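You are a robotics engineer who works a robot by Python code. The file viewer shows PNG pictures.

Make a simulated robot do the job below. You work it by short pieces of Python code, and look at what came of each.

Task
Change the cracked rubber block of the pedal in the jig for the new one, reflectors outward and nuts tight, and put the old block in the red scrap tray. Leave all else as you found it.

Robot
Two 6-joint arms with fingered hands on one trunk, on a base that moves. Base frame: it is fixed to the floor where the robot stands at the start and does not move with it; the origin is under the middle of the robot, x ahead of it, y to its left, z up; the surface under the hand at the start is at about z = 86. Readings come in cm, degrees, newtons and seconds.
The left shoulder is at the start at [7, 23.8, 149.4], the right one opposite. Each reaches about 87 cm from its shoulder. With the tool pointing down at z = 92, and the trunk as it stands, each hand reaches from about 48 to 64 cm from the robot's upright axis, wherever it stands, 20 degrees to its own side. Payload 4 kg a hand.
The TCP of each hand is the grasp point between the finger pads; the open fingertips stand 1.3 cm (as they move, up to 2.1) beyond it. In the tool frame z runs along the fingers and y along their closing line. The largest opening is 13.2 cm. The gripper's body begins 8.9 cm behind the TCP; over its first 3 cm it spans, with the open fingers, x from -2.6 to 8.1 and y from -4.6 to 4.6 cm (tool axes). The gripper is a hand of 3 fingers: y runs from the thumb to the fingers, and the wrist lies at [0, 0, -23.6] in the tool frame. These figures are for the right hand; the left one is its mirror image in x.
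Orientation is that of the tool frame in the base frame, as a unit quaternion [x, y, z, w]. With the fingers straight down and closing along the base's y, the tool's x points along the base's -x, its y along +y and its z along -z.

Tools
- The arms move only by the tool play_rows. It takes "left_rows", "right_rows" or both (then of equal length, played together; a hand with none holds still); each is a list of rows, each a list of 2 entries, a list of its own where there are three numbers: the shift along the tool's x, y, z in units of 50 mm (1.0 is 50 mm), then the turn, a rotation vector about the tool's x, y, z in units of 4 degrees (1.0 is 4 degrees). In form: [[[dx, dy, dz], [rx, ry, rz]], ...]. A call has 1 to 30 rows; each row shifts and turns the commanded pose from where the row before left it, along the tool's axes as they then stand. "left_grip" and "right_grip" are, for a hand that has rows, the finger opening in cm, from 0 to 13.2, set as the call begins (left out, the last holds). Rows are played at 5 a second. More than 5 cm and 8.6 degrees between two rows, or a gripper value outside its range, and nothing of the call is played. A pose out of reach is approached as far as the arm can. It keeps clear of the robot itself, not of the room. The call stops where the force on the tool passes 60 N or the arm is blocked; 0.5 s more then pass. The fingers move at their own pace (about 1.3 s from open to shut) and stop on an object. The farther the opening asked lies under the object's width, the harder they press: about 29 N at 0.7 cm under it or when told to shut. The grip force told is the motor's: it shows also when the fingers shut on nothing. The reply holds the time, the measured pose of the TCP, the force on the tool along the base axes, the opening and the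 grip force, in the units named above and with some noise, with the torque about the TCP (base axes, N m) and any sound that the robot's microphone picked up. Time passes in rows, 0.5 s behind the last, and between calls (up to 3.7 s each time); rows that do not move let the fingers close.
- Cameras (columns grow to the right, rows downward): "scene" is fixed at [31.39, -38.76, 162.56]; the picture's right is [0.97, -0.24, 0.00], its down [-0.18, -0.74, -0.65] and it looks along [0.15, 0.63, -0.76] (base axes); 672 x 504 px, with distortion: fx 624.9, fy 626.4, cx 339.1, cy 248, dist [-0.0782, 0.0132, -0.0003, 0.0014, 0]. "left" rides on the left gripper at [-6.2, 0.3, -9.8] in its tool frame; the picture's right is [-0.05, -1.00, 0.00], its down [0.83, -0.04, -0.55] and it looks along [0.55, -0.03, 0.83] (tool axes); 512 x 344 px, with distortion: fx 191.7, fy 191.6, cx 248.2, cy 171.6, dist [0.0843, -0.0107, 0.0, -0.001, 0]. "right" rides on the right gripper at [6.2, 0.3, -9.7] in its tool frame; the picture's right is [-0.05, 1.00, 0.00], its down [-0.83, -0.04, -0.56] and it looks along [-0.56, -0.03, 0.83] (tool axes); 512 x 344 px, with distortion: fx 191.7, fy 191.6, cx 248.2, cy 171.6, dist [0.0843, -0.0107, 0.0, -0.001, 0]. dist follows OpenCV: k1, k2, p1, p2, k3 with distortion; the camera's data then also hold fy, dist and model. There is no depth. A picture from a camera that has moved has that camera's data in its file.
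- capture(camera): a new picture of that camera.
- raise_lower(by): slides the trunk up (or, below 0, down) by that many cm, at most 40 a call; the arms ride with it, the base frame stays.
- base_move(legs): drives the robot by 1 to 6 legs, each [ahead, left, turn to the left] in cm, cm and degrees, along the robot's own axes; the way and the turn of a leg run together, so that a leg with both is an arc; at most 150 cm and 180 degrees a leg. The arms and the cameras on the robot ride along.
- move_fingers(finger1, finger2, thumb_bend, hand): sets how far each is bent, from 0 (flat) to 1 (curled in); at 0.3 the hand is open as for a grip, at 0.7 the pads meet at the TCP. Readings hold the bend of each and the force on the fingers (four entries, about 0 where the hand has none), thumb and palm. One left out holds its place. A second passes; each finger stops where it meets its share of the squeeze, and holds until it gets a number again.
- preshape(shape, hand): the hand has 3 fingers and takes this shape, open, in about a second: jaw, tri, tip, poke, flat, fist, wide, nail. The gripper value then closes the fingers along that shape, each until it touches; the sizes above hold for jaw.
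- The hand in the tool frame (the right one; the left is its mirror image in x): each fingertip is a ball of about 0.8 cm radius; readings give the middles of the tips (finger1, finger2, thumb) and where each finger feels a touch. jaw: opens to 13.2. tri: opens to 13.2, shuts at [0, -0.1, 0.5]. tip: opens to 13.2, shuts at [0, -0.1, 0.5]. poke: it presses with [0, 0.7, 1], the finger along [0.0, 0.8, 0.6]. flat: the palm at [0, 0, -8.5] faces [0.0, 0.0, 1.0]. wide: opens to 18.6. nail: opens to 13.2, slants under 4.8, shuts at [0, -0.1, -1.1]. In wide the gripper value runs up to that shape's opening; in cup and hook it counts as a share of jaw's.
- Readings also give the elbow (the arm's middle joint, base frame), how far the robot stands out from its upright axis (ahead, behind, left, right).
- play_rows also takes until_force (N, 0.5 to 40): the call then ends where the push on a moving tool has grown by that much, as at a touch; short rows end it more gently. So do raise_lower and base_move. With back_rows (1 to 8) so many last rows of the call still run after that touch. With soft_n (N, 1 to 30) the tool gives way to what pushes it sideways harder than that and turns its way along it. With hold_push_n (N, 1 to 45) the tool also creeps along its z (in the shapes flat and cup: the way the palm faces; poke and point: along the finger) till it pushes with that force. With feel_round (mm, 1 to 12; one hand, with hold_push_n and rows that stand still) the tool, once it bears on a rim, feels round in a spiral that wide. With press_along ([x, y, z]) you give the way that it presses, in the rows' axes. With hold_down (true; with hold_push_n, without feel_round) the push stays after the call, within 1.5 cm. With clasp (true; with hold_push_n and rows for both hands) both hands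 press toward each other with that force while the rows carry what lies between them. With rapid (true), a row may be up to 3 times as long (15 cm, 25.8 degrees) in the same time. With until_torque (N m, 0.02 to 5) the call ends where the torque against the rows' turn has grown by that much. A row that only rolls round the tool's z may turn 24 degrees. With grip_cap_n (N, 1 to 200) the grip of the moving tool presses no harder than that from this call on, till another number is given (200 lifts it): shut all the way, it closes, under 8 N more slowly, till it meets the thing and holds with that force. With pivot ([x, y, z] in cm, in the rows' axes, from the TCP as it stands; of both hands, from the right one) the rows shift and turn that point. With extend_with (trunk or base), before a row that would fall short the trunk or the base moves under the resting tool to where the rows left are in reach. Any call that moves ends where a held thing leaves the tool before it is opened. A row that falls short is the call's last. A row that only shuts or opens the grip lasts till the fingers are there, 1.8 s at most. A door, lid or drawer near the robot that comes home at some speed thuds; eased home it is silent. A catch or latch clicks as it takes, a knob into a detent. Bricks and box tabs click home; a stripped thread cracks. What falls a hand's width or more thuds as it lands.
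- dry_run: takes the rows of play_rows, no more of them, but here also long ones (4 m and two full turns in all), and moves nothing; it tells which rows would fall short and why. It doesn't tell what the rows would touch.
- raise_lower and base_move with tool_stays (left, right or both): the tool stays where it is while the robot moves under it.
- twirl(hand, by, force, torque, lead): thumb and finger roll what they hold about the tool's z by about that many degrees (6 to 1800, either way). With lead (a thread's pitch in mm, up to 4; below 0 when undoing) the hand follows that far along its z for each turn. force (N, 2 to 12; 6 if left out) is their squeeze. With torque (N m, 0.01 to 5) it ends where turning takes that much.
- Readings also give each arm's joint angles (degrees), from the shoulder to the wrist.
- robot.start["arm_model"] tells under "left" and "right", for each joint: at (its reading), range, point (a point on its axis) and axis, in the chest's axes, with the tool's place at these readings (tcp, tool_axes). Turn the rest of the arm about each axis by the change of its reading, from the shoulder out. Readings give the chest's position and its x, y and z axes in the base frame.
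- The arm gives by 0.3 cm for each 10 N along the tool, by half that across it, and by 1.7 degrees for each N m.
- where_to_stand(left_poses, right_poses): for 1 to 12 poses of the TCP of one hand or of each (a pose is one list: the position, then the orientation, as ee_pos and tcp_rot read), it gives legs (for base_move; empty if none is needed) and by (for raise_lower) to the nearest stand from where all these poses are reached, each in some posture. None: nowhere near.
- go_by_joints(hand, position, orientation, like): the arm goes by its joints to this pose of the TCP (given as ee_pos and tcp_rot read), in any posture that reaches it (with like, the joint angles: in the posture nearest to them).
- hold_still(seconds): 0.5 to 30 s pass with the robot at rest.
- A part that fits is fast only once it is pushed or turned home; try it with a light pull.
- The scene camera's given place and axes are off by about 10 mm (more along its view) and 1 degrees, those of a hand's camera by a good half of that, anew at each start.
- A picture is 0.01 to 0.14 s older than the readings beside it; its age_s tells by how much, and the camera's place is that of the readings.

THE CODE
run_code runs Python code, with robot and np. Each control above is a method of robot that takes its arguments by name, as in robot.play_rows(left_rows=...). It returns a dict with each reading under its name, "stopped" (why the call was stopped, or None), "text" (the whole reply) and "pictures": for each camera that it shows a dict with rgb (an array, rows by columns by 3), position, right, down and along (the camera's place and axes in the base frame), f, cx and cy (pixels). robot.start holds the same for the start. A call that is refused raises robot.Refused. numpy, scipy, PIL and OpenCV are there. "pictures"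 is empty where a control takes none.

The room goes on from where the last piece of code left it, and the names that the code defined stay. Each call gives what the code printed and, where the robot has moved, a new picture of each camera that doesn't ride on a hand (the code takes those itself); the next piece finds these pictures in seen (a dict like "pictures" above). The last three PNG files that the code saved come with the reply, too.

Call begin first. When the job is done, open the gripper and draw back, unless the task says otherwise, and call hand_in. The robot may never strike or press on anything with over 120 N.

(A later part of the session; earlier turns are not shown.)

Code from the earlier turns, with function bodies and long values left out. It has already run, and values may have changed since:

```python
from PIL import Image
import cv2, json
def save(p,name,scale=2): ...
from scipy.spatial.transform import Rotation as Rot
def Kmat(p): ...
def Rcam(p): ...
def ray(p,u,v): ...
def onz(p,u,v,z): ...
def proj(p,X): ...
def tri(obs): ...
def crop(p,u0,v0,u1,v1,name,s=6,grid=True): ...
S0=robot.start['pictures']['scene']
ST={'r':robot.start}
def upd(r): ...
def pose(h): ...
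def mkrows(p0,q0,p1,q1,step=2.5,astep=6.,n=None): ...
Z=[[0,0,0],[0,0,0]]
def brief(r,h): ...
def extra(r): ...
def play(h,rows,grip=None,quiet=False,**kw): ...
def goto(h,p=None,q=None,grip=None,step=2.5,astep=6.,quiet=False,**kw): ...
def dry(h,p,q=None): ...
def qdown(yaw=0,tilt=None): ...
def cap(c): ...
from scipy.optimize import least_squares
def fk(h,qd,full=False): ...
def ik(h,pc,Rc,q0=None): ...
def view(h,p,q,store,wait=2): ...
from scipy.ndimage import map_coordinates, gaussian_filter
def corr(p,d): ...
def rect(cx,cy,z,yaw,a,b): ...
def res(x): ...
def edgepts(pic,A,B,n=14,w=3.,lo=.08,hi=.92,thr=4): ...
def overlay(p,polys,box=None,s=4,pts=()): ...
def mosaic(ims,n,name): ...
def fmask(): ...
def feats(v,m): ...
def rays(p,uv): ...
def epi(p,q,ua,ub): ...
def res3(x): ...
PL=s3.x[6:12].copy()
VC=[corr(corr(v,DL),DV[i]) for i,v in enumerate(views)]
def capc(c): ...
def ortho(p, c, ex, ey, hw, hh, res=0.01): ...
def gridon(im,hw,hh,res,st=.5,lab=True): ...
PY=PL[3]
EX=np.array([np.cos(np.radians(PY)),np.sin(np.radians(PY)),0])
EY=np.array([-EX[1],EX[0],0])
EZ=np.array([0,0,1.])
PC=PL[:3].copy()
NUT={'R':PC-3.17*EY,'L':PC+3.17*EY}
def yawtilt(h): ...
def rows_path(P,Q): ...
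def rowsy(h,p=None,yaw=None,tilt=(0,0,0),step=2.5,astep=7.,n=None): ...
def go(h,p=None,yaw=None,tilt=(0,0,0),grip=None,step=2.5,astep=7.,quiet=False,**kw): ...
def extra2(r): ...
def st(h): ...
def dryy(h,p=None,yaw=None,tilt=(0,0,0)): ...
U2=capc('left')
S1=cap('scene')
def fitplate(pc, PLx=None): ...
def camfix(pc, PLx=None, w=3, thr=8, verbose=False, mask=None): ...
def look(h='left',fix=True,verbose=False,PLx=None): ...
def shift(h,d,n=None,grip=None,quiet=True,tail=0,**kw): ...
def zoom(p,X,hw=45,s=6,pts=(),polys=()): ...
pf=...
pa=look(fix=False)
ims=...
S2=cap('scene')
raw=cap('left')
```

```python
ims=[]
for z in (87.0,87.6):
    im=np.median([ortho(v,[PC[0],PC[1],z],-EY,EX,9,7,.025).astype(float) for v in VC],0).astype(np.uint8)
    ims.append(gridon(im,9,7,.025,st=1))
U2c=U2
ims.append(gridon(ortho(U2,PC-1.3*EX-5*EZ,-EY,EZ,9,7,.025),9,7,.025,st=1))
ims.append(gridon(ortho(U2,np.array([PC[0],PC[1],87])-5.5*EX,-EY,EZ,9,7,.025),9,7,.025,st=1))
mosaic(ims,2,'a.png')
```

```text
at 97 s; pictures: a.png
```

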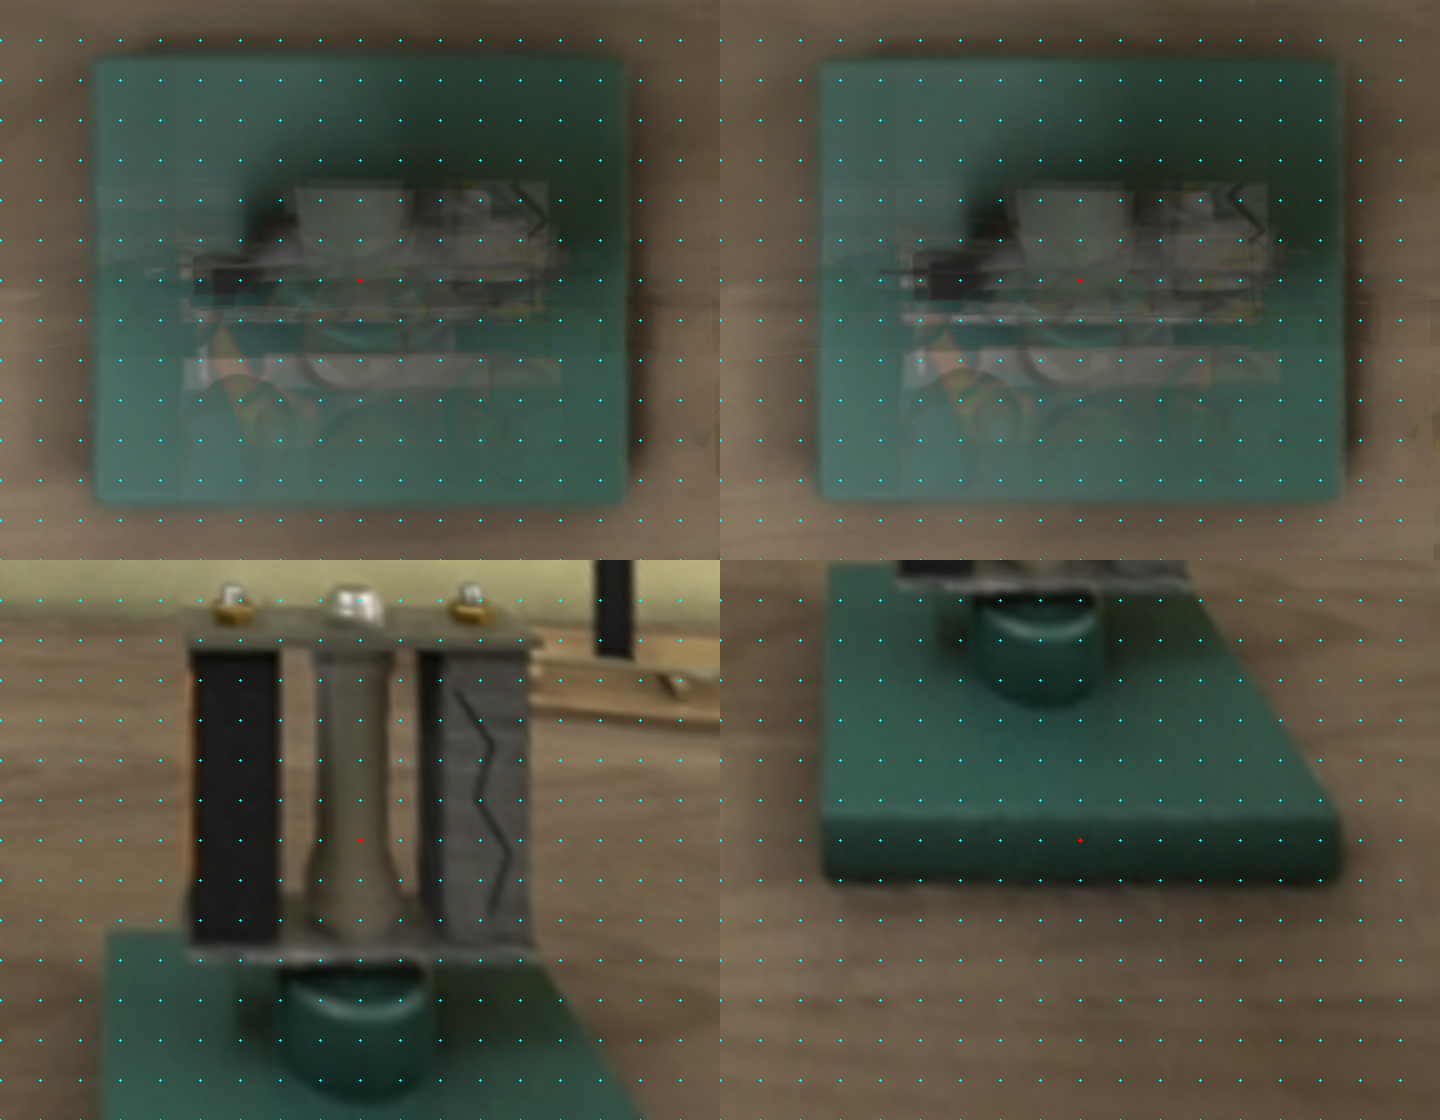

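```python
def edges_fast(pic,img,Xs,Ts,w,thr,sign=None):
    uv=proj(pic,Xs); uv2=proj(pic,Xs+Ts*.05); tg=uv2-uv; tg/=np.linalg.norm(tg,axis=1)[:,None]; nr=np.c_[-tg[:,1],tg[:,0]]
    ss=np.arange(-w-.5,w+.51,.25); prof=0
    for k in (-1,0,1):
        pts=uv[:,None,:]+ss[None,:,None]*nr[:,None,:]+k*tg[:,None,:]
        prof=prof+cv2.remap(img,pts[...,0].astype(np.float32),pts[...,1].astype(np.float32),cv2.INTER_CUBIC).reshape(len(uv),len(ss),-1)/3
    g=np.linalg.norm(prof[:,4:]-prof[:,:-4],axis=2); j=g.argmax(1); i=np.arange(len(uv))
    ok=(j>0)&(j<g.shape[1]-1)&(g[i,j]>thr)&(uv[:,0]>w+2)&(uv[:,0]<img.shape[1]-w-3)&(uv[:,1]>w+2)&(uv[:,1]<img.shape[0]-w-3)
    j=np.clip(j,1,g.shape[1]-2); off=ss[j+2]+.125*(g[i,j-1]-g[i,j+1])/(g[i,j-1]-2*g[i,j]+g[i,j+1]-1e-9)
    return ok,uv+off[:,None]*nr,nr
def rectsamples(par,cam=None,zlow=None,n=(24,10)):
    P=rect(*par);Xs=[];Ts=[]
    for k in range(4):
        A,B=P[k].copy(),P[(k+1)%4].copy(); T=(B-A)/np.linalg.norm(B-A); out=(A+B)/2-P.mean(0)
        if cam is not None and (cam-A)@out>0: A[2]=B[2]=zlow
        for t in np.linspace(.07,.93,n[k%2]): Xs.append(A+(B-A)*t);Ts.append(T)
    return np.array(Xs),np.array(Ts)
def prep(pic):
    im=gaussian_filter(pic['rgb'].astype(np.float32),(0.7,0.7,0))
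    ch=(100*(im[...,1]-im[...,0])/(im[...,1]+im[...,0]+10)).astype(np.float32)
    return im,ch
JG=np.array([PC[0],PC[1],87.5,PY,5.5,6.5])
EE=[]
for v in VC[:8]+VC[10:]:
    im,ch=prep(v); Xs,Ts=rectsamples(JG,v['position'],86.1,(24,20)); ok,uv,nr=edges_fast(v,ch,Xs,Ts,3,4); EE.append((v,ok,uv,nr))
def fj(x):
    return np.concatenate([((proj(v,rectsamples(x,v['position'],86.1,(24,20))[0])-uv)*nr).sum(1)[ok] for v,ok,uv,nr in EE])
s=least_squares(fj,JG,loss='cauchy',f_scale=.3); JG=s.x; print(JG,np.median(np.abs(s.fun)))
HAVEPLATE=[True]
def camfix(pc,plate=None,verbose=False):
    plate=HAVEPLATE[0] if plate is None else plate
    im,ch=prep(pc); d=np.zeros(6)
    XJ,TJ=rectsamples(JG,pc['position'],86.1,(30,26)); XP,TP=rectsamples(PL,n=(30,12))
    for wj,wp,fs in ((5,0,1.),(3,3.5,.6),(2,2,.3)):
        q=corr(pc,d); ok,uv,nr=edges_fast(q,ch,XJ,TJ,wj,4); Xs=XJ[ok];U=uv[ok];Nr=nr[ok];nj=ok.sum()
        if plate and wp:
            ok,uv,nr=edges_fast(q,im,XP,TP,wp,5); Xs=np.vstack([Xs,XP[ok]]);U=np.vstack([U,uv[ok]]);Nr=np.vstack([Nr,nr[ok]])
        def f(x):
            e=((proj(corr(pc,x),Xs)-U)*Nr).sum(1); e=np.sign(e)*fs*np.sqrt(np.log1p((e/fs)**2))
            return np.r_[e,x[:3]/.25,x[3:]/.45]
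        s=least_squares(f,d); d=s.x
    e=np.abs(((proj(corr(pc,d),Xs)-U)*Nr).sum(1))<.6
    if verbose: print('camfix',d,'jig',int(e[:nj].sum()),'/',nj,'plate',int(e[nj:].sum()),'/',len(e)-nj)
    return corr(pc,d)
OFFS={'left':[],'right':[]}
def look(h='left',fix=True,verbose=False,plate=None):
    pc=capc(h); p,q=pose(h); Rm=Rcam(pc)
    OFFS[h].append(np.r_[Rm.T@(p-pc['position']),Rot.from_matrix(Rm.T@q.as_matrix()).as_rotvec()])
    if h in MOUNT: tc,Rt=MOUNT[h]
    else: tc=OFFS[h][-1][:3];Rt=Rot.from_rotvec(OFFS[h][-1][3:]).as_matrix()
    pf=camfix(pc,plate,verbose) if fix else pc
    Rf=Rcam(pf); pf['tcp']=pf['position']+Rf@tc; pf['q']=Rot.from_matrix(Rf@Rt); pf['tcp_read']=p; pf['r']=ST['r']
    return pf
MOUNT={}
shift('left',[0,0,1.5])
CAL=[]
rollrows=lambda a,n:[[[0,0,0],[0,0,a/n/4]]]*n
for a in [-60]+[24]*12:
    play('left',rollrows(a,4)+[Z],quiet=True)
    pf=look(verbose=True);CAL.append(pf); print('    ',round(yawtilt('left')[0]),pf['tcp_read'],pf['tcp'],OFFS['left'][-1][:3])
```

```text
[47.59 11.91 87.27 -6.12  5.61  6.65] 0.21993042924705097
camfix [-0.02  0.11 -0.03 -0.1   0.08  0.04] jig 63 / 69 plate 74 / 78
     54 [ 47.1    8.9  103.03] [ 47.05   8.83 103.13] [-0.06 -0.55 11.2 ]
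camfix [ 0.01  0.01  0.08 -0.2   0.14 -0.2 ] jig 39 / 44 plate 73 / 74
     30 [ 47.07   8.72 103.11] [ 47.02   8.64 103.07] [-0.08 -0.4  11.37]
camfix [ 0.15 -0.06 -0.02 -0.11  0.15 -0.18] jig 58 / 62 plate 66 / 72
     6 [ 47.03   8.72 103.12] [ 47.1    8.56 103.11] [ 0.09 -0.4  11.28]
camfix [ 0.07 -0.02  0.01 -0.01  0.2   0.01] jig 70 / 72 plate 65 / 71
     -18 [ 47.21   8.91 103.04] [ 47.19   8.8  103.02] [-0.07 -0.48 11.29]
camfix [ 0.13 -0.02  0.06 -0.03  0.04 -0.02] jig 70 / 73 plate 40 / 50
     -42 [ 47.23   8.89 103.02] [ 47.13   8.79 102.96] [-0.02 -0.36 11.35]
camfix [-0.07 -0.1  -0.01 -0.03  0.17 -0.09] jig 57 / 59 plate 59 / 65
     -66 [ 47.19   8.89 103.07] [ 47.26   8.84 103.02] [-0.12 -0.38 11.41]
camfix [ 0.04  0.02 -0.05 -0.28  0.04 -0.18] jig 65 / 67 plate 66 / 68
     -90 [ 47.2    8.87 103.05] [ 47.15   8.91 103.13] [ 0.09 -0.16 11.4 ]
camfix [-0.07 -0.07 -0.13 -0.09 -0.01 -0.03] jig 66 / 71 plate 60 / 72
     -114 [ 47.02   8.71 103.06] [ 47.05   8.57 103.14] [ 0.22 -0.46 11.23]
camfix [ 0.02  0.06  0.04  0.11 -0.17 -0.15] jig 63 / 72 plate 46 / 54
     -138 [ 47.01   8.71 103.03] [ 47.06   8.74 103.02] [ 0.26 -0.51 11.34]
camfix [ 0.11  0.1  -0.02  0.07  0.01 -0.11] jig 68 / 68 plate 51 / 60
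     -162 [ 47.02   8.74 103.04] [ 47.03   8.87 103.11] [ 0.35 -0.47 11.15]
camfix [-0.12  0.04  0.01  0.06  0.04 -0.03] jig 66 / 66 plate 64 / 74
     -186 [ 47.04   8.7  103.06] [ 47.06   8.59 103.06] [ 0.13 -0.56 11.18]
camfix [-0.02  0.01 -0.    0.01  0.08 -0.02] jig 59 / 61 plate 73 / 80
     -210 [ 47.15   8.81 103.01] [ 47.15   8.8  103.02] [ 0.26 -0.59 11.25]
camfix [-0.   -0.    0.02  0.16  0.12 -0.15] jig 41 / 41 plate 66 / 80
     -234 [ 47.03   8.82 103.08] [ 47.03   8.84 103.04] [ 0.18 -0.72 11.19]
at 113 s; pictures: scene
```

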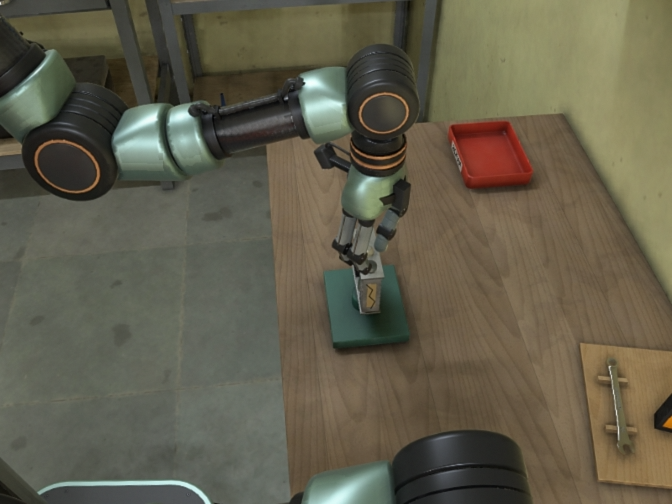

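```python
O=np.array(OFFS['left']); tcm=O[:,:3].mean(0); Rtm=Rot.from_rotvec(O[:,3:]).mean().as_matrix(); print('mean',tcm,O[:,:3].std(0))
def fr(x):
    tc=tcm+Rtm@np.r_[x[0],x[1],0]
    return np.concatenate([(p['position']+Rcam(p)@tc)[:2]-x[2:4] for p in CAL])
s=least_squares(fr,[0,0,47,8.8]); print(s.x,np.round(s.fun,2))
print([np.round((Rcam(p)@Rtm)[:2,2]*57.3,1) for p in CAL])
print([round((p['position']+Rcam(p)@tcm)[2],2) for p in CAL])
```

```text
mean [ 0.09 -0.47 11.28] [0.15 0.13 0.09]
[-0.01 -0.   47.17  8.6 ] [-0.04  0.05  0.04 -0.04 -0.   -0.04 -0.01  0.03 -0.    0.02 -0.02 -0.   -0.   -0.02  0.   -0.06  0.01  0.03  0.03  0.06  0.03 -0.05  0.01  0.02
 -0.04  0.  ]
[array([ 0.3, -0.3]), array([-0.2, -0.3]), array([-0.1, -0.3]), array([ 0. , -0.4]), array([ 0.1, -0.3]), array([ 0.1, -0.2]), array([ 0.1, -0.2]), array([ 0.3, -0.3]), array([-0.2, -0.6]), array([ 0. , -0.1]), array([ 0.1, -0.1]), array([ 0.3, -0.3]), array([ 0.2, -0.4])]
[np.float64(103.11), np.float64(103.11), np.float64(103.07), np.float64(103.04), np.float64(102.97), np.float64(103.08), np.float64(103.06), np.float64(103.09), np.float64(103.09), np.float64(103.0), np.float64(103.04), np.float64(103.07), np.float64(103.12)]
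at 113 s; pictures: none, as the robot has not moved
```

```python
MOUNT['left']=(tcm,Rtm)
def servo(h,p,yaw=None,tilt=(0,0,0),it=2,tol=.035,rot=True,verbose=True,plate=None):
    for i in range(it+1):
        pf=look(h,plate=plate); e=np.array(p)-pf['tcp']
        qt=qdown(yaw,tilt) if yaw is not None else pf['q']; er=(pf['q'].inv()*qt).as_rotvec(degrees=True)
        if np.linalg.norm(er)<.45 or not rot: qt=pf['q']
        if (np.linalg.norm(e[:2])<tol and abs(e[2])<.1 and qt is pf['q']) or i==it: break
        play(h,mkrows(pf['tcp'],pf['q'],p,qt,step=.8,astep=4)+[Z],quiet=True)
    if verbose: print('servo err',e,er)
    return pf
def tips(h='left'):
    r=ST['r']; print('   tips',r[h+'_fingertips'],'ff',r[h+'_finger forces'],'w',r[h+'_width'],'g',r[h+'_grip_force'],'F',r.get(h+'_mean force',r[h+'_contact_force']),'T',r[h+'_wrist_torque'])
go('left',NUT['R']+[0,0,3.2],PY,grip=1.4)
pf=servo('left',NUT['R']+[0,0,2.6]+.15*(-EY),PY)
r=shift('left',[0,0,-1.6],n=16,until_force=2.5,quiet=False)
pf=look(verbose=True); print(pf['tcp'],pf['tcp']-NUT['R']); tips()
Image.fromarray(zoom(pf,NUT['R'],60,6,pts=[NUT['R']+[0,0,.95]],polys=[rect(*PL)])).save('a.png')
```

```text
left t 120.2 pos [47.49, 8.66, 102.16] yaw -6.0 tilt [0. 0.] F [-0.5, -0.2, -0.6] T [-0.02, 0.02, 0.0] w 1.52 g 0.2 
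servo err [-0.02 -0.03  0.04] [-0.16 -0.01  0.23]
left t 124.3 pos [47.27, 8.94, 100.5] rot [0.053, 0.999, 0.0, 0.0] F [0.7, 0.5, 1.1] T [-0.01, -0.03, 0.01] w 1.53 g 0.1 stopped stopped in row 13 (left hand): the force on the tool changed by as much as was asked; the commanded pose now lies on the row's line, as far along as the tool got
   >> left joints allow a turn about the tool's z of: [260.0, -70.0]
   >> stopped in row 13 (left hand): the force on the tool changed by as much as was asked; the commanded pose now lies on the row's line, as far along as the tool got
camfix [ 0.04 -0.01  0.01  0.09  0.18  0.08] jig 66 / 70 plate 51 / 56
[ 47.28   8.65 100.37] [ 0.04 -0.13  1.63]
   tips [[-1.11, 1.45, 0.56], [1.16, 1.41, 0.53], [0.01, -1.61, 0.37]] ff [0.5, 0.1, 0.0, 0.0, 0.0, 0.1] w 1.53 g 0.1 F [0.7, 0.5, 1.1] T [-0.01, -0.03, 0.01]
at 124 s; pictures: scene, a.png
```

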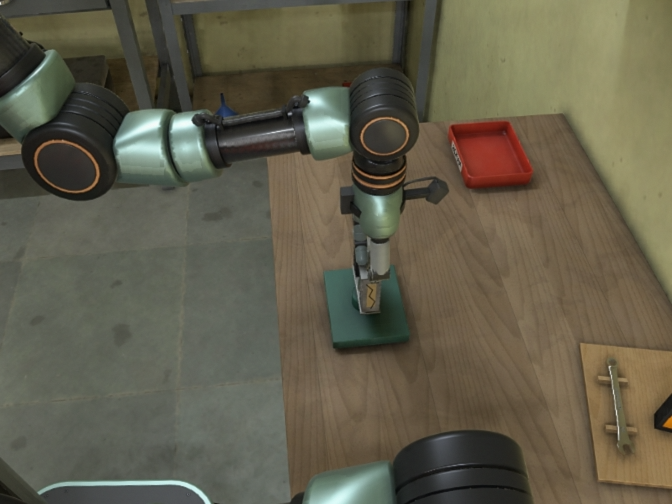

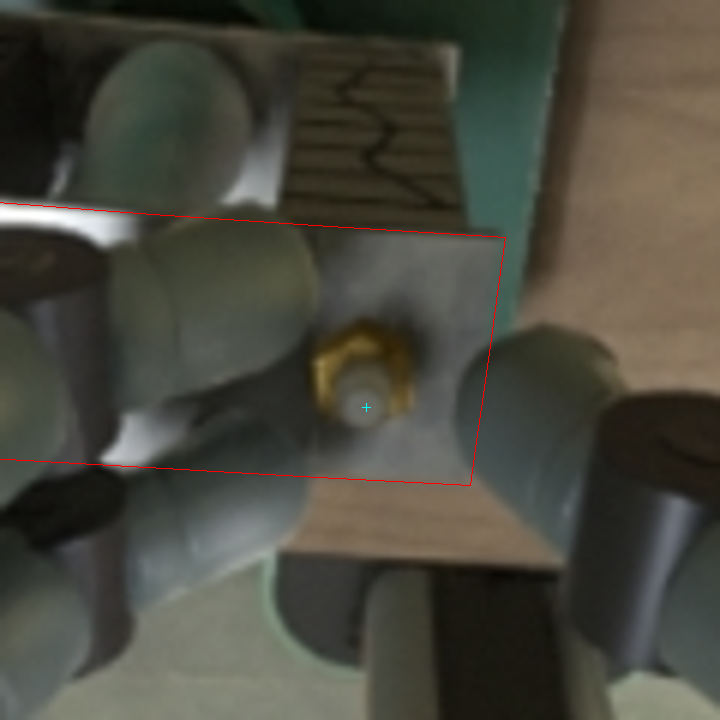

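```python
shift('left',[0,0,1.6])
r=upd(robot.preshape(shape='nail',hand='left'))
play('left',[Z]*3,1.6,quiet=True); tips()
pf=servo('left',NUT['R']+[0,0,1.6]+.1*(-EY),PY)
r=shift('left',[0,0,-2.0],n=20,until_force=2.5,quiet=True); print(r['stopped'])
pf=look(verbose=True); print(pf['tcp'],pf['tcp']-NUT['R']); tips()
Image.fromarray(zoom(pf,NUT['R'],60,6,pts=[NUT['R']+[0,0,.95]],polys=[rect(*PL)])).save('a.png')
```

```text
tips [[-1.18, 1.55, -1.1], [1.2, 1.44, -1.16], [-0.01, -1.66, -1.22]] ff [0.0, 0.1, 0.1, 0.0, 0.0, 0.1] w 1.6 g 0.1 F [-0.13, 0.04, -0.01] T [0.02, -0.04, -0.04]
servo err [-0.01 -0.02 -0.02] [-0.19 -0.09  0.13]
stopped in row 19 (left hand): the force on the tool changed by as much as was asked; the commanded pose now lies on the row's line, as far along as the tool got
camfix [ 0.06 -0.1   0.08  0.05  0.2   0.07] jig 54 / 67 plate 36 / 52
[47.23  8.71 98.7 ] [-0.01 -0.07 -0.04]
   tips [[-1.18, 1.55, -1.1], [1.17, 1.6, -1.04], [-0.01, -1.66, -1.22]] ff [0.0, 1.4, 0.1, 0.0, 0.0, 0.0] w 1.6 g 0.2 F [-1.4, -0.6, 0.2] T [0.04, -0.01, 0.03]
at 134 s; pictures: scene, a.png
```

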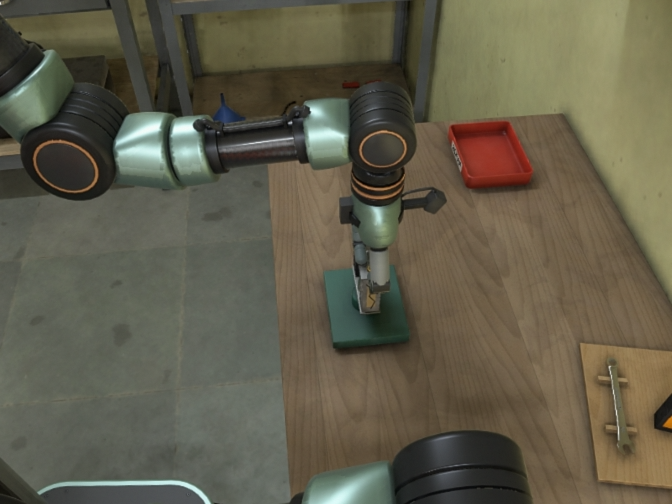

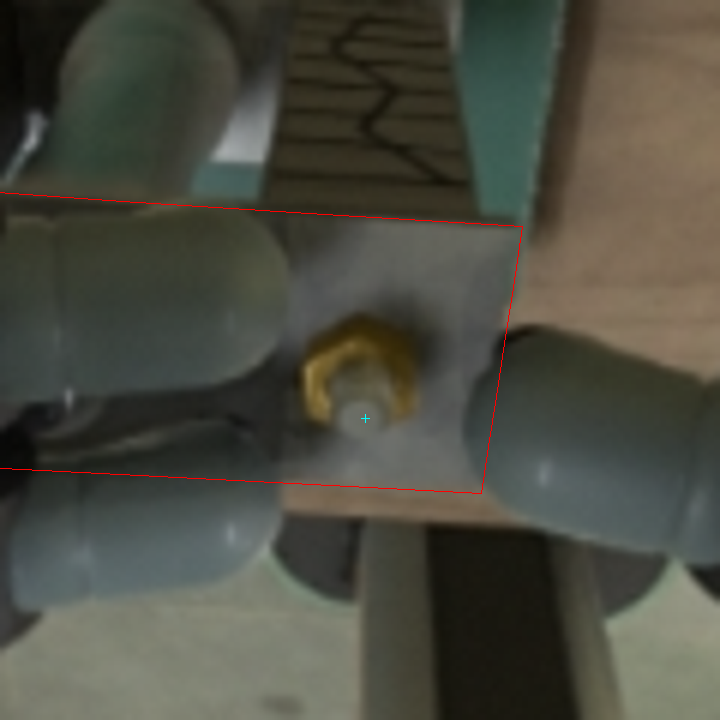

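```python
shift('left',[0,0,2.0])
go('left',NUT['R']+[0,0,2.0],PY-120)
pf=servo('left',NUT['R']+[0,0,1.2],PY-120)
r=shift('left',[0,0,-1.8],n=18,until_force=2.5,quiet=True); print(r['stopped'])
pf=look(verbose=True); print(pf['tcp'],pf['tcp']-NUT['R']); tips()
ims=[zoom(pf,NUT['R'],60,6,pts=[NUT['R']+[0,0,.95]],polys=[rect(*PL)])]
r=play('left',[Z]*8,0.0,grip_cap_n=8); tips()
pf=look(verbose=True); print(pf['tcp']-NUT['R'])
ims.append(zoom(pf,NUT['R'],60,6,pts=[NUT['R']+[0,0,.95]],polys=[rect(*PL)])); mosaic(ims,2,'a.png')
```

```text
left t 139.1 pos [47.1, 8.73, 100.67] yaw -126.3 tilt [0.  0.4] F [0.5, 0.3, -0.3] T [0.02, 0.03, -0.02] w 1.58 g 0.1 
servo err [-0.06 -0.07 -0.02] [-0.01 -0.28  0.08]
stopped in row 15 (left hand): the force on the tool changed by as much as was asked; the commanded pose now lies on the row's line, as far along as the tool got
camfix [-0.02 -0.21 -0.07 -0.16  0.07 -0.06] jig 57 / 66 plate 56 / 65
[47.37  8.71 98.66] [ 0.13 -0.08 -0.08]
   tips [[-1.18, 1.55, -1.1], [1.17, 1.58, -1.1], [-0.01, -1.66, -1.22]] ff [0.1, 0.3, 0.0, 0.1, 0.1, 0.0] w 1.57 g 0.0 F [0.1, 0.4, 0.0] T [0.0, 0.02, 0.02]
left t 146.1 pos [46.87, 9.04, 98.8] rot [0.892, 0.453, 0.002, -0.004] F [-4.4, 3.0, 1.8] T [-0.01, 0.01, 0.01] w 0.0 g 8.4 stopped None
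   >> left joints allow a turn about the tool's z of: [140.0, -190.0]
   tips [[-1.2, 0.17, -1.32], [1.2, 0.22, -1.3], [0.0, -0.89, -1.34]] ff [0.0, 0.0, 0.0, 0.1, 6.7, 0.0] w 0.0 g 8.4 F [-1.68, 1.29, 0.75] T [-0.01, 0.01, 0.01]
camfix [-0.06 -0.12  0.05 -0.11 -0.02 -0.06] jig 64 / 67 plate 43 / 63
[-0.2   0.15 -0.05]
at 146 s; pictures: scene, a.png
```

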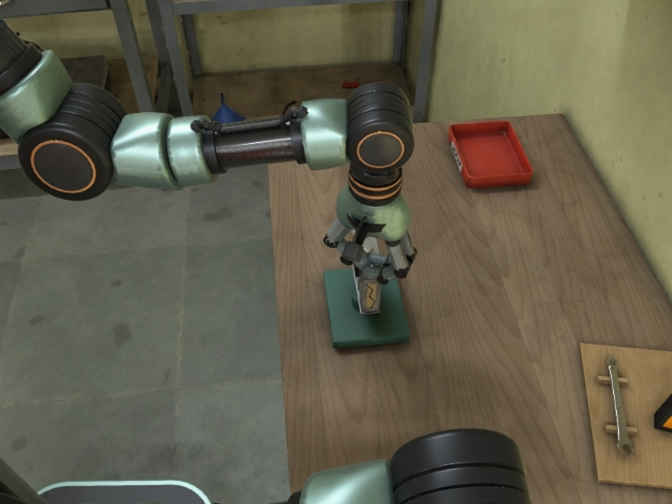

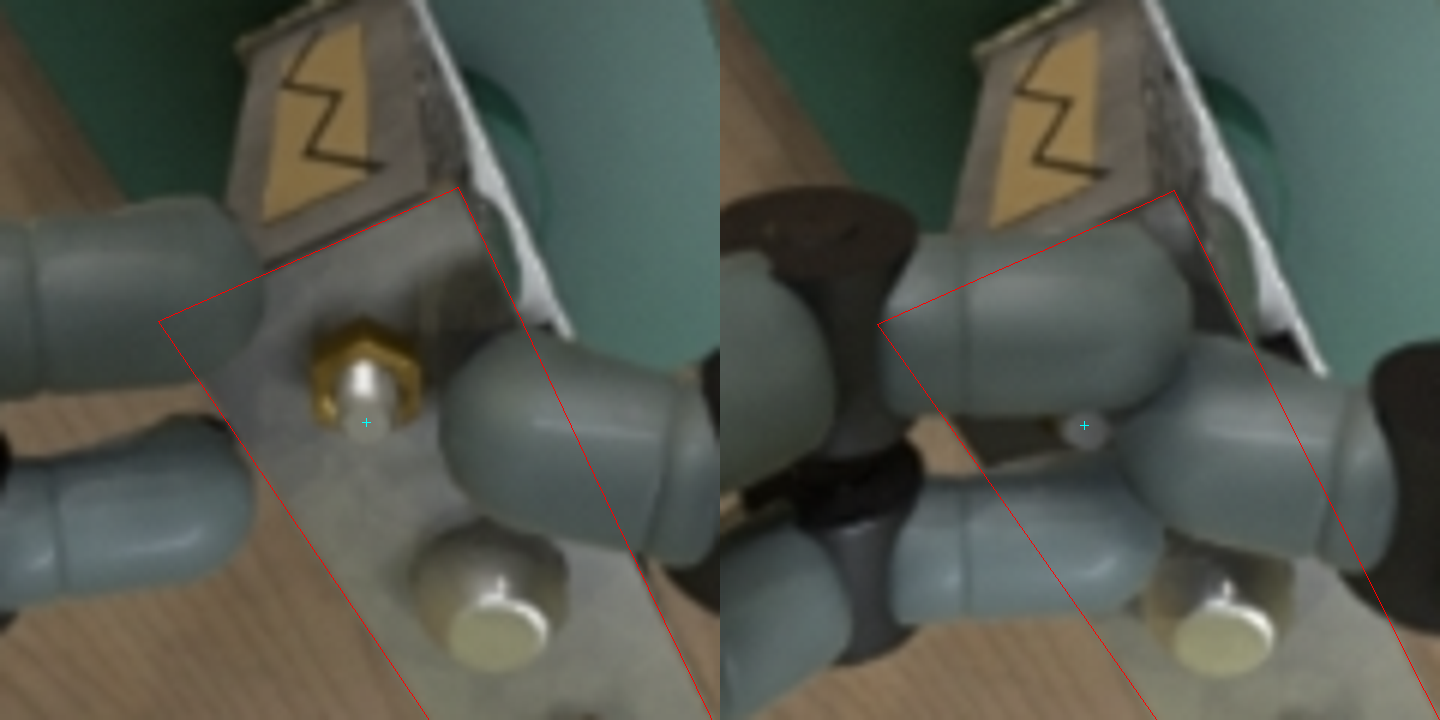

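```python
play('left',[Z]*4,1.8,quiet=True)
shift('left',[0,0,4.0]); st('left')
def chest():
    r=ST['r']; return np.array(r['chest position']),np.array(r['chest axes']).T
def fkb(h,q):
    c,A=chest(); p,Rm=fk(h,q); return c+A@p,Rot.from_matrix(A@Rm)
print(fkb('right',ST['r']['right_joint angles'])[0],ST['r']['right_ee_pos'],ST['r']['right_joint angles'])
for q in ([0,-3,0,100,0,35,-90],[5,-3,0,100,0,45,-90],[10,-3,0,90,0,55,-90]):
    p,Rq=fkb('right',q); print(q,p,Rq.apply([0,0,1]),proj(S0,p),np.linalg.norm(p-S0['position']))
```

```text
left t 149.2 pos [47.18, 8.96, 102.95] yaw -126.3 tilt [ 0.4 -0.2] F [0.4, 0.1, 0.3] T [-0.02, 0.03, -0.05] w 1.75 g 0.0 
[ 39.66 -31.68 107.19] [39.91, -31.79, 107.01] [24.9, -2.8, 0.0, 87.4, -2.7, -111.9, -29.9]
[0, -3, 0, 100, 0, 35, -90] [ 43.97 -33.69 136.6 ] [ 0.69 -0.17  0.71] [[608.92 513.8 ]] 29.293001166622243
[5, -3, 0, 100, 0, 45, -90] [ 41.53 -33.36 143.47] [ 0.48 -0.14  0.86] [[608.77 455.14]] 22.276972525973417
[10, -3, 0, 90, 0, 55, -90] [ 42.81 -33.31 142.31] [ 0.41 -0.12  0.91] [[630.16 457.94]] 23.874560266729407
at 149 s; pictures: scene
```

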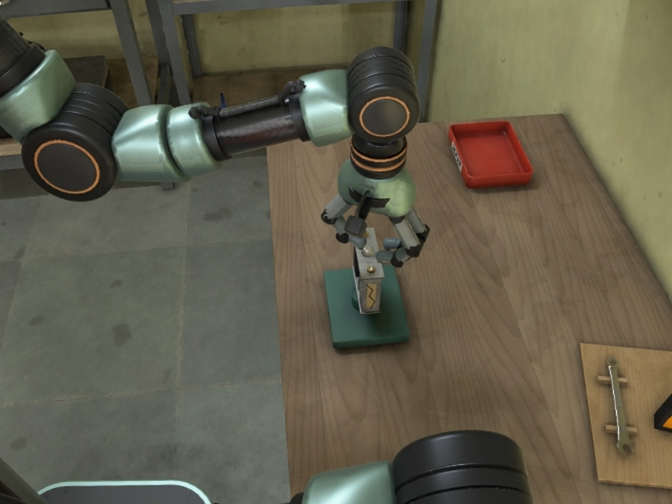

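```python
R_HOME=(np.array(ST['r']['right_ee_pos']),list(ST['r']['right_tcp_rot']),list(ST['r']['right_joint angles']))
q=[8,-10,0,98,0,58,-90]
p,Rq=fkb('right',q); print(p,Rq.apply([0,0,1]),proj(S0,p),np.linalg.norm(p-S0['position']))
r=upd(robot.preshape(shape='nail',hand='right'))
play('right',[Z]*3,1.6,quiet=True)
try:
    r=upd(robot.go_by_joints(hand='right',position=[float(a) for a in p],orientation=[float(a) for a in Rq.as_quat()],like=[float(a) for a in q])); brief(r,'right'); extra(r); print(r['right_joint angles'])
except robot.Refused as e: print(e)
S3=cap('scene'); Image.fromarray(zoom(S3,pose('right')[0],110,5)).save('a.png')
```

```text
[ 38.03 -31.63 146.74] [ 0.24 -0.21  0.95] [[507.64 383.  ]] 18.580889066524314
it found no way there; nothing moved
at 153 s; pictures: scene, a.png
```

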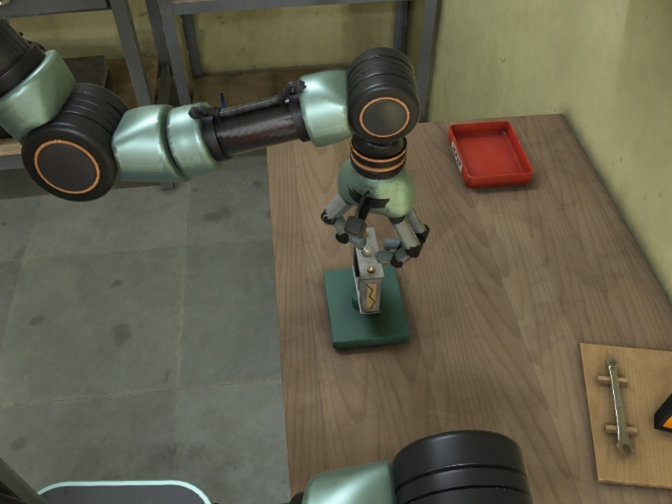

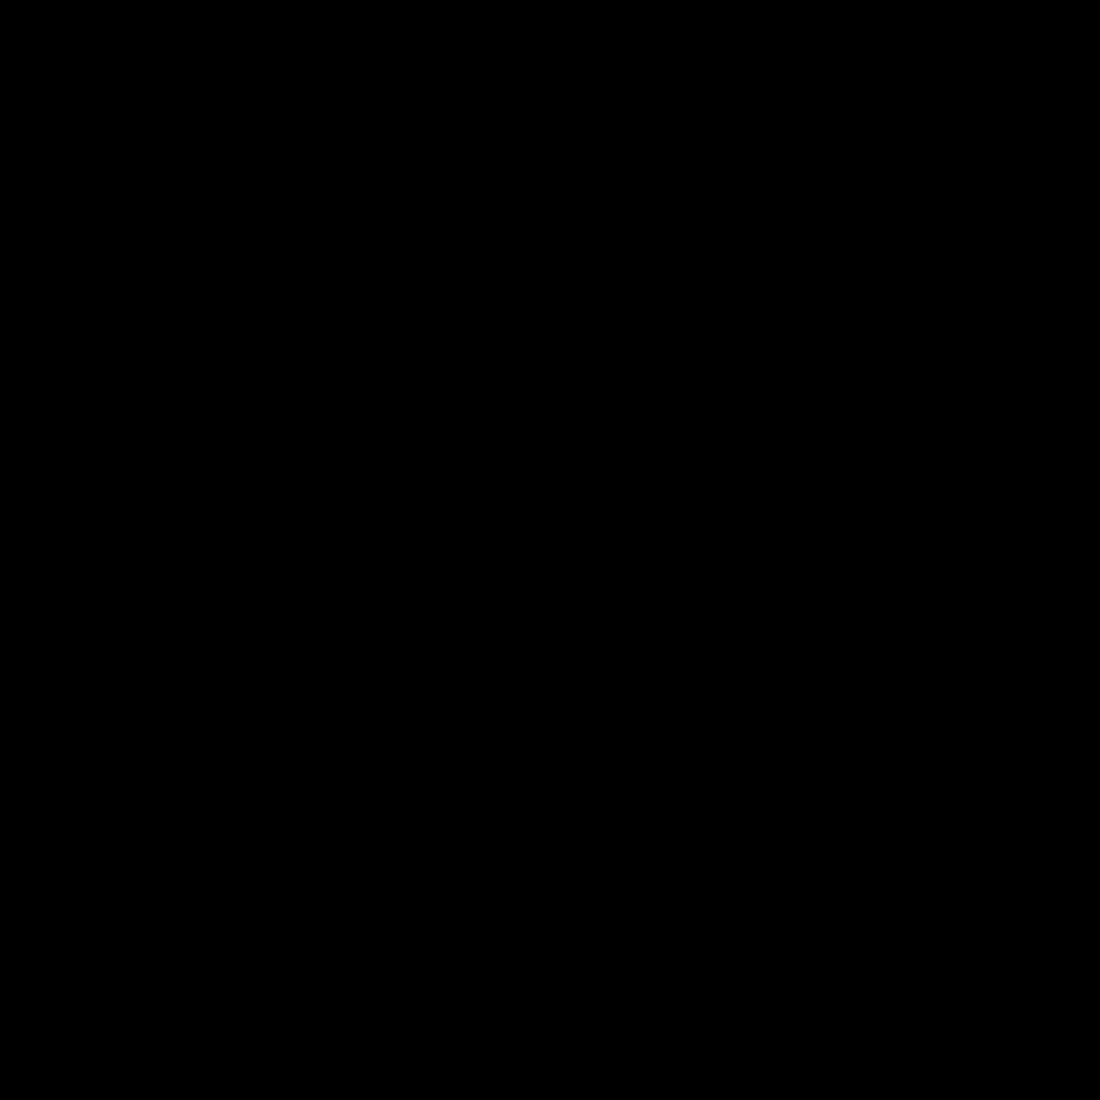

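```python
def gj(h,q):
    p,Rq=fkb(h,q)
    try:
        r=upd(robot.go_by_joints(hand=h,position=[float(a) for a in p],orientation=[float(a) for a in Rq.as_quat()],like=[float(a) for a in q])); brief(r,h); extra2(r); print(r[h+'_joint angles']); return True
    except robot.Refused as e: print('refused',e); return False
if gj('right',[12,-3,0,95,0,-30,-90]): gj('right',[8,-9,0,98,0,58,-90])
S3=cap('scene'); Image.fromarray(zoom(S3,pose('right')[0],110,5)).save('a.png')
```

```text
right t 155.8 pos [56.44, -34.48, 119.85] rot [0.088, 0.778, -0.037, 0.621] F [-0.2, 0.3, 0.1] T [0.0, -0.02, 0.01] w 1.58 g 0.1 stopped None
[11.6, -3.2, 0.0, 95.9, -0.5, -30.4, -89.6]
right t 158.8 pos [38.05, -31.67, 146.71] rot [0.088, 0.133, -0.073, 0.985] F [-0.9, -0.2, 0.4] T [0.01, 0.04, -0.01] w 1.58 g 0.0 stopped None
[7.4, -9.2, 0.0, 99.0, -0.3, 57.5, -89.9]
at 159 s; pictures: scene, a.png
```

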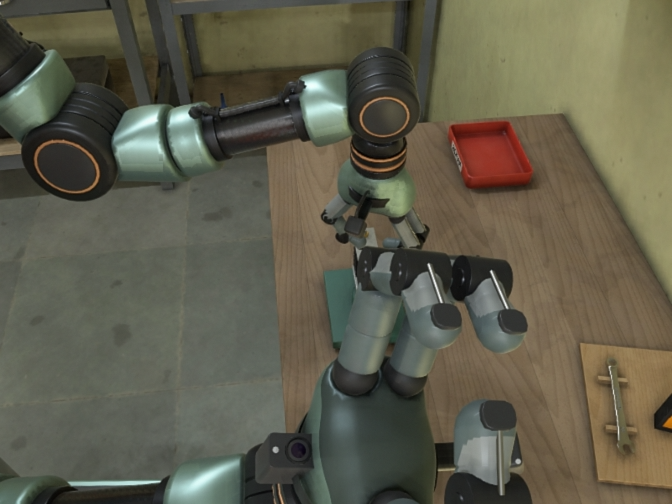

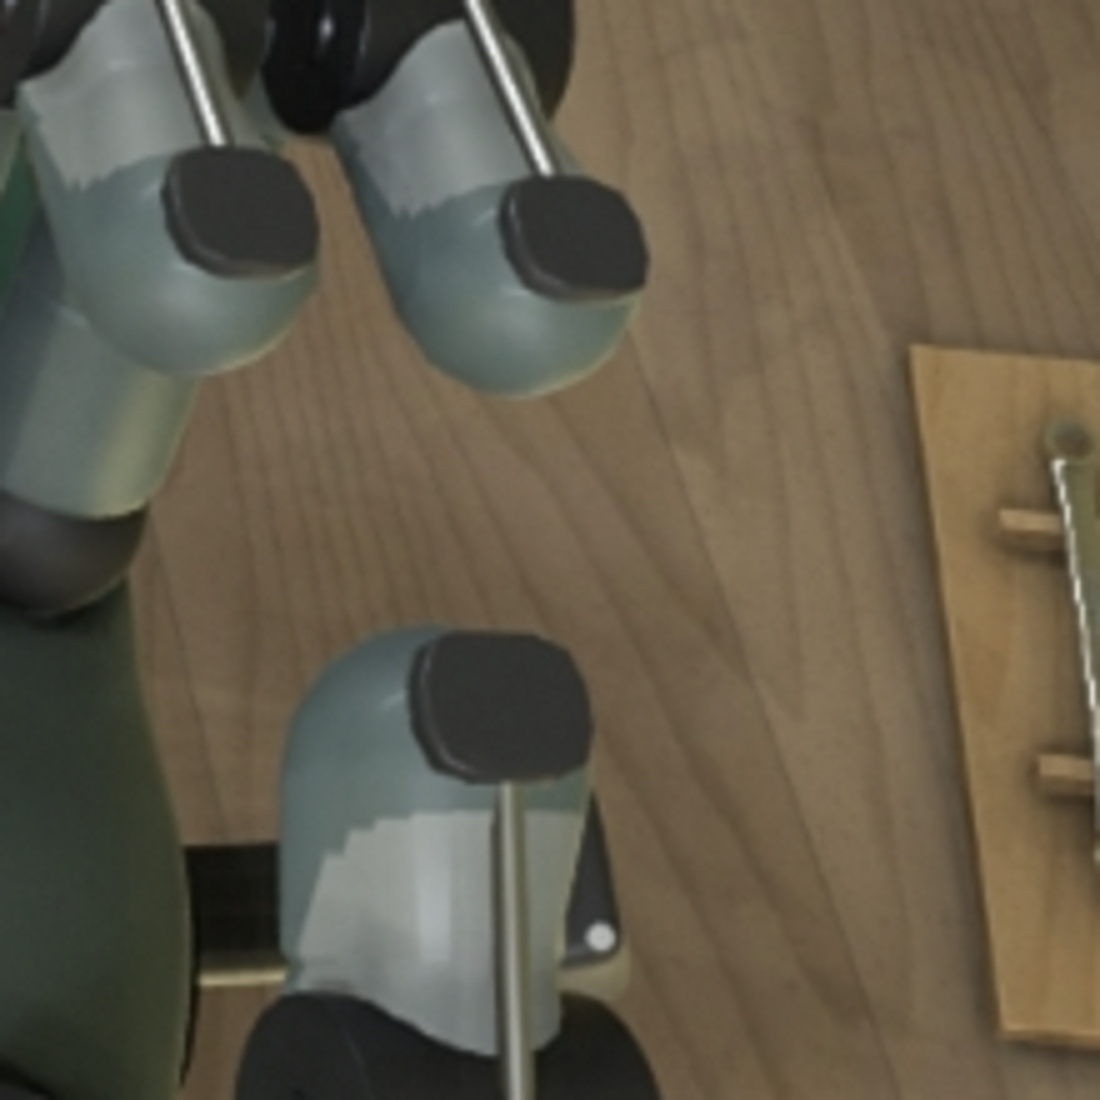

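```python
S3a=S3
best=None
for q in ([-12,-12,0,125,0,12,-115],[-5,-12,0,120,0,12,-115],[0,-12,0,118,0,12,-115]):
    p,Rq=fkb('right',q); v=p-S0['position']; print(q,p,proj(S0,p),np.linalg.norm(v),Rq.inv().apply(v/np.linalg.norm(v)))
gj('right',[-8,-10,0,122,0,12,-105])
p,Rq=pose('right'); v=p-S0['position']; print(Rq.inv().apply(v/np.linalg.norm(v)))
ims=[]
for sh,g in (('nail',1.6),('nail',.5),('tip',1.6),('tip',.5)):
    if ST['r']['right_shape']!=sh: upd(robot.preshape(shape=sh,hand='right'))
    r=play('right',[Z]*4,g,quiet=True); print(r['right_fingertips'])
    S3=cap('scene'); ims.append(zoom(S3,pose('right')[0],80,4))
mosaic(ims,2,'a.png')
```

```text
[-12, -12, 0, 125, 0, 12, -115] [ 38.4  -33.48 140.54] [[500.76 513.37]] 23.702892677107762 [ 0.8   0.47 -0.36]
[-5, -12, 0, 120, 0, 12, -115] [ 41.6  -33.26 142.13] [[595.65 467.56]] 23.4912079715732 [ 0.81  0.52 -0.25]
[0, -12, 0, 118, 0, 12, -115] [ 43.07 -33.2  144.82] [[664.74 420.62]] 21.95264653598601 [ 0.8   0.57 -0.19]
refused it found no way there; nothing moved
[ 0.53  0.3  -0.79]
[[1.3, 1.64, -1.04], [-1.16, 1.59, -1.1], [0.02, -1.7, -1.22]]
[[1.16, 0.92, -1.12], [-1.19, 0.95, -1.08], [-0.01, -1.19, -1.2]]
[[1.22, 1.49, 0.47], [-1.21, 1.44, 0.48], [-0.03, -1.71, 0.41]]
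[[1.18, 1.04, 0.45], [-1.24, 1.03, 0.49], [0.09, -1.11, 0.42]]
at 167 s; pictures: scene, a.png
```

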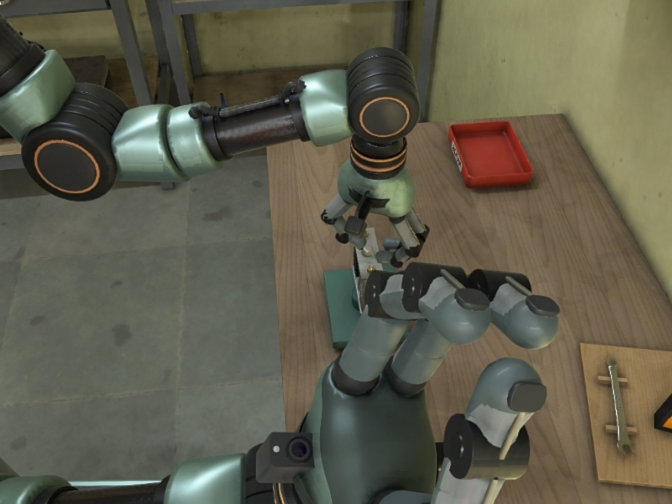

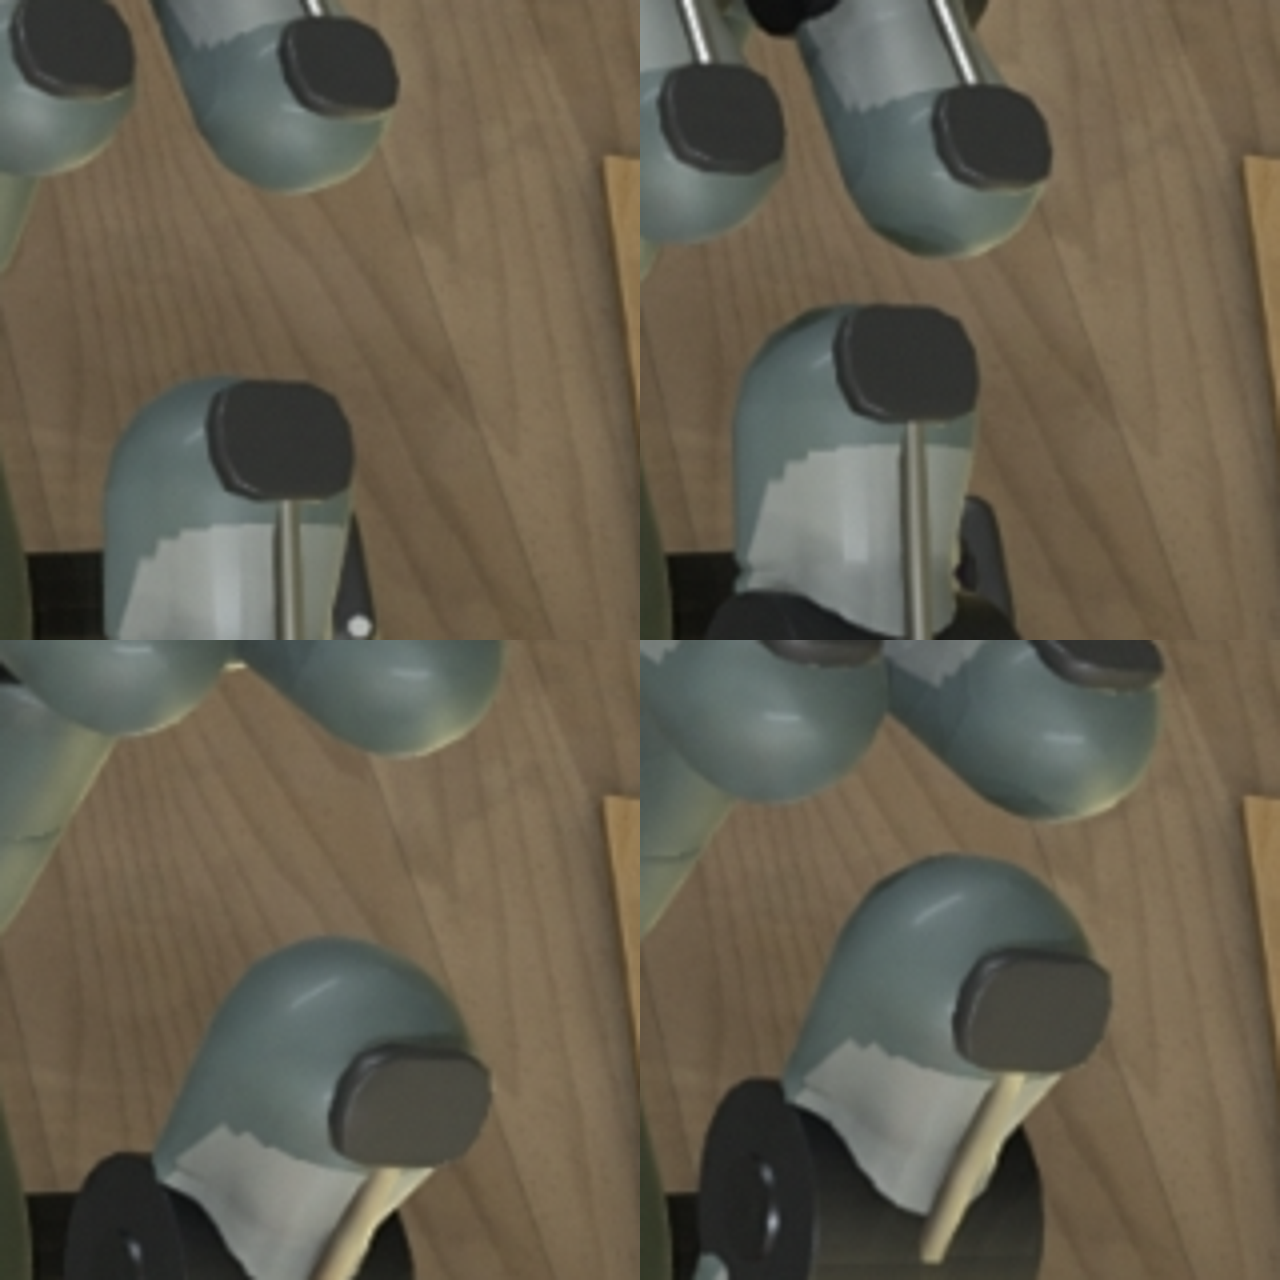

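```python
if gj('right',[12,-3,0,95,0,-30,-90]): gj('right',[24.9,-2.8,0,87.4,-2.7,-110,-30])
def toolpt(yaw,off):  # base-frame vector of a tool-frame offset
    return qdown(yaw).apply(off)
def touch(h='left'):
    r=ST['r']
    for l in r['text'].split('\n'):
        if l.startswith(h) and ('touch' in l or 'feel' in l): print('   ',l)
yaw=PY-90
off=[-.6,0,0]
go('left',NUT['R']-toolpt(yaw,off)+[0,0,2.0],yaw,grip=2.0)
pf=servo('left',NUT['R']-toolpt(yaw,off)+[0,0,1.0],yaw)
r=shift('left',[0,0,-1.6],n=16,until_force=2.5,quiet=True); print(r['stopped'])
pf=look(verbose=True); print(pf['tcp'],pf['q'].inv().apply(NUT['R']-pf['tcp'])); tips(); touch()
ims=[zoom(pf,NUT['R'],60,6,pts=[NUT['R']+[0,0,.95]],polys=[rect(*PL)])]
r=play('left',[Z]*8,0.0,grip_cap_n=5,hold_push_n=3,quiet=True); tips(); print(r['text'])
pf=look(verbose=True); print(pf['q'].inv().apply(NUT['R']-pf['tcp']))
ims.append(zoom(pf,NUT['R'],60,6,pts=[NUT['R']+[0,0,.95]],polys=[rect(*PL)])); mosaic(ims,2,'a.png')
```

```text
right t 169.8 pos [56.38, -34.39, 119.76] rot [0.088, 0.778, -0.036, 0.621] F [0.2, 0.7, -0.5] T [-0.04, -0.01, -0.01] w 0.52 g 0.1 stopped None
[11.5, -3.3, 0.0, 96.0, -0.4, -30.4, -89.7]
right t 172.6 pos [40.37, -31.8, 107.3] rot [0.579, 0.815, 0.009, 0.017] F [0.2, 0.5, -0.7] T [-0.02, 0.0, 0.02] w 0.52 g 0.0 stopped None
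[24.3, -2.8, 0.0, 88.6, -2.7, -110.5, -30.0]
left t 174.0 pos [47.52, 9.41, 100.55] yaw -96.2 tilt [0.  0.2] F [-0.1, 0.1, 0.6] T [0.01, 0.02, 0.01] w 1.96 g 0.0 
servo err [-0.14  0.02 -0.1 ] [ 0.13 -0.17 -0.02]
stopped in row 14 (left hand): the force on the tool changed by as much as was asked; the commanded pose now lies on the row's line, as far along as the tool got
camfix [-0.   -0.03  0.06 -0.06 -0.09 -0.15] jig 57 / 66 plate 61 / 69
[47.43  9.27 98.68] [-0.5  -0.14 -0.07]
   tips [[-1.23, 1.78, -1.19], [1.15, 1.78, -1.17], [0.06, -1.95, -1.13]] ff [0.0, 0.3, 0.1, 0.1, 0.3, 0.0] w 1.96 g 0.2 F [0.0, -0.4, 0.3] T [0.01, 0.01, -0.04]
   tips [[-1.18, 0.97, -1.06], [1.2, 0.57, -1.25], [-0.01, -1.27, -1.22]] ff [4.6, 0.0, 0.1, 0.0, 4.6, 0.0] w 0.36 g 5.1 F [-0.74, -1.2, 3.07] T [-0.05, 0.0, 0.03]
time_s: 180.7
left_ee_pos: [47.17, 9.46, 98.82]
left_tcp_rot: [0.745, 0.667, 0.001, 0.0]
left_contact_force: [-0.1, -2.2, 2.7]
left_mean force: [-0.74, -1.2, 3.07]
left_wrist_torque: [-0.05, 0.0, 0.03]
left_width: 0.36
left_grip_force: 5.1
left_shape: nail
left_bend: [0.74, 0.76, 0.89]
left_finger forces: [4.6, 0.0, 0.1, 0.0, 4.6, 0.0]
left_fingertips: [[-1.18, 0.97, -1.06], [1.2, 0.57, -1.25], [-0.01, -1.27, -1.22]]
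left_touch: [[-0.88, 0.59, -0.42], -, [-0.5, -0.74, -0.42]]
left_joint angles: [21.4, -5.2, 0.0, 77.0, -5.0, -98.3, 5.8]
left_elbow: [16.02, 16.25, 120.74]
right_ee_pos: [40.48, -31.83, 107.18]
right_tcp_rot: [0.578, 0.816, 0.009, 0.017]
right_contact_force: [-0.1, -0.4, -0.2]
right_mean force: [-0.02, 0.04, 0.14]
right_wrist_torque: [0.01, 0.01, -0.02]
right_width: 0.52
right_grip_force: 0.1
right_shape: tip
right_bend: [0.69, 0.69, 0.69]
right_finger forces: [0.1, 0.1, 0.0, 0.0, 0.0, 0.0]
right_fingertips: [[1.18, 1.04, 0.45], [-1.24, 1.03, 0.49], [0.09, -1.11, 0.42]]
right_joint angles: [24.4, -2.9, 0.0, 88.4, -2.7, -110.4, -30.1]
right_elbow: [9.45, -26.01, 121.47]
left joints allow a turn about the tool's z of: [170.0, -160.0]
trunk travel left (down, up): [-94.0, 0.0]
robot x, y, heading: [-8.95, -0.02, -10.9]
stands out: [59.9, 26.3, 29.6, 29.6]
chest position: [-8.6, -0.16, 149.41]
chest axes: [[0.9819, -0.1894, -0.0023], [0.1894, 0.9819, 0.0006], [0.0022, -0.001, 1.0]]
camfix [ 0.04 -0.19  0.07 -0.02 -0.03 -0.21] jig 61 / 71 plate 56 / 61
[-0.5  -0.06 -0.1 ]
at 181 s; pictures: scene, a.png
```

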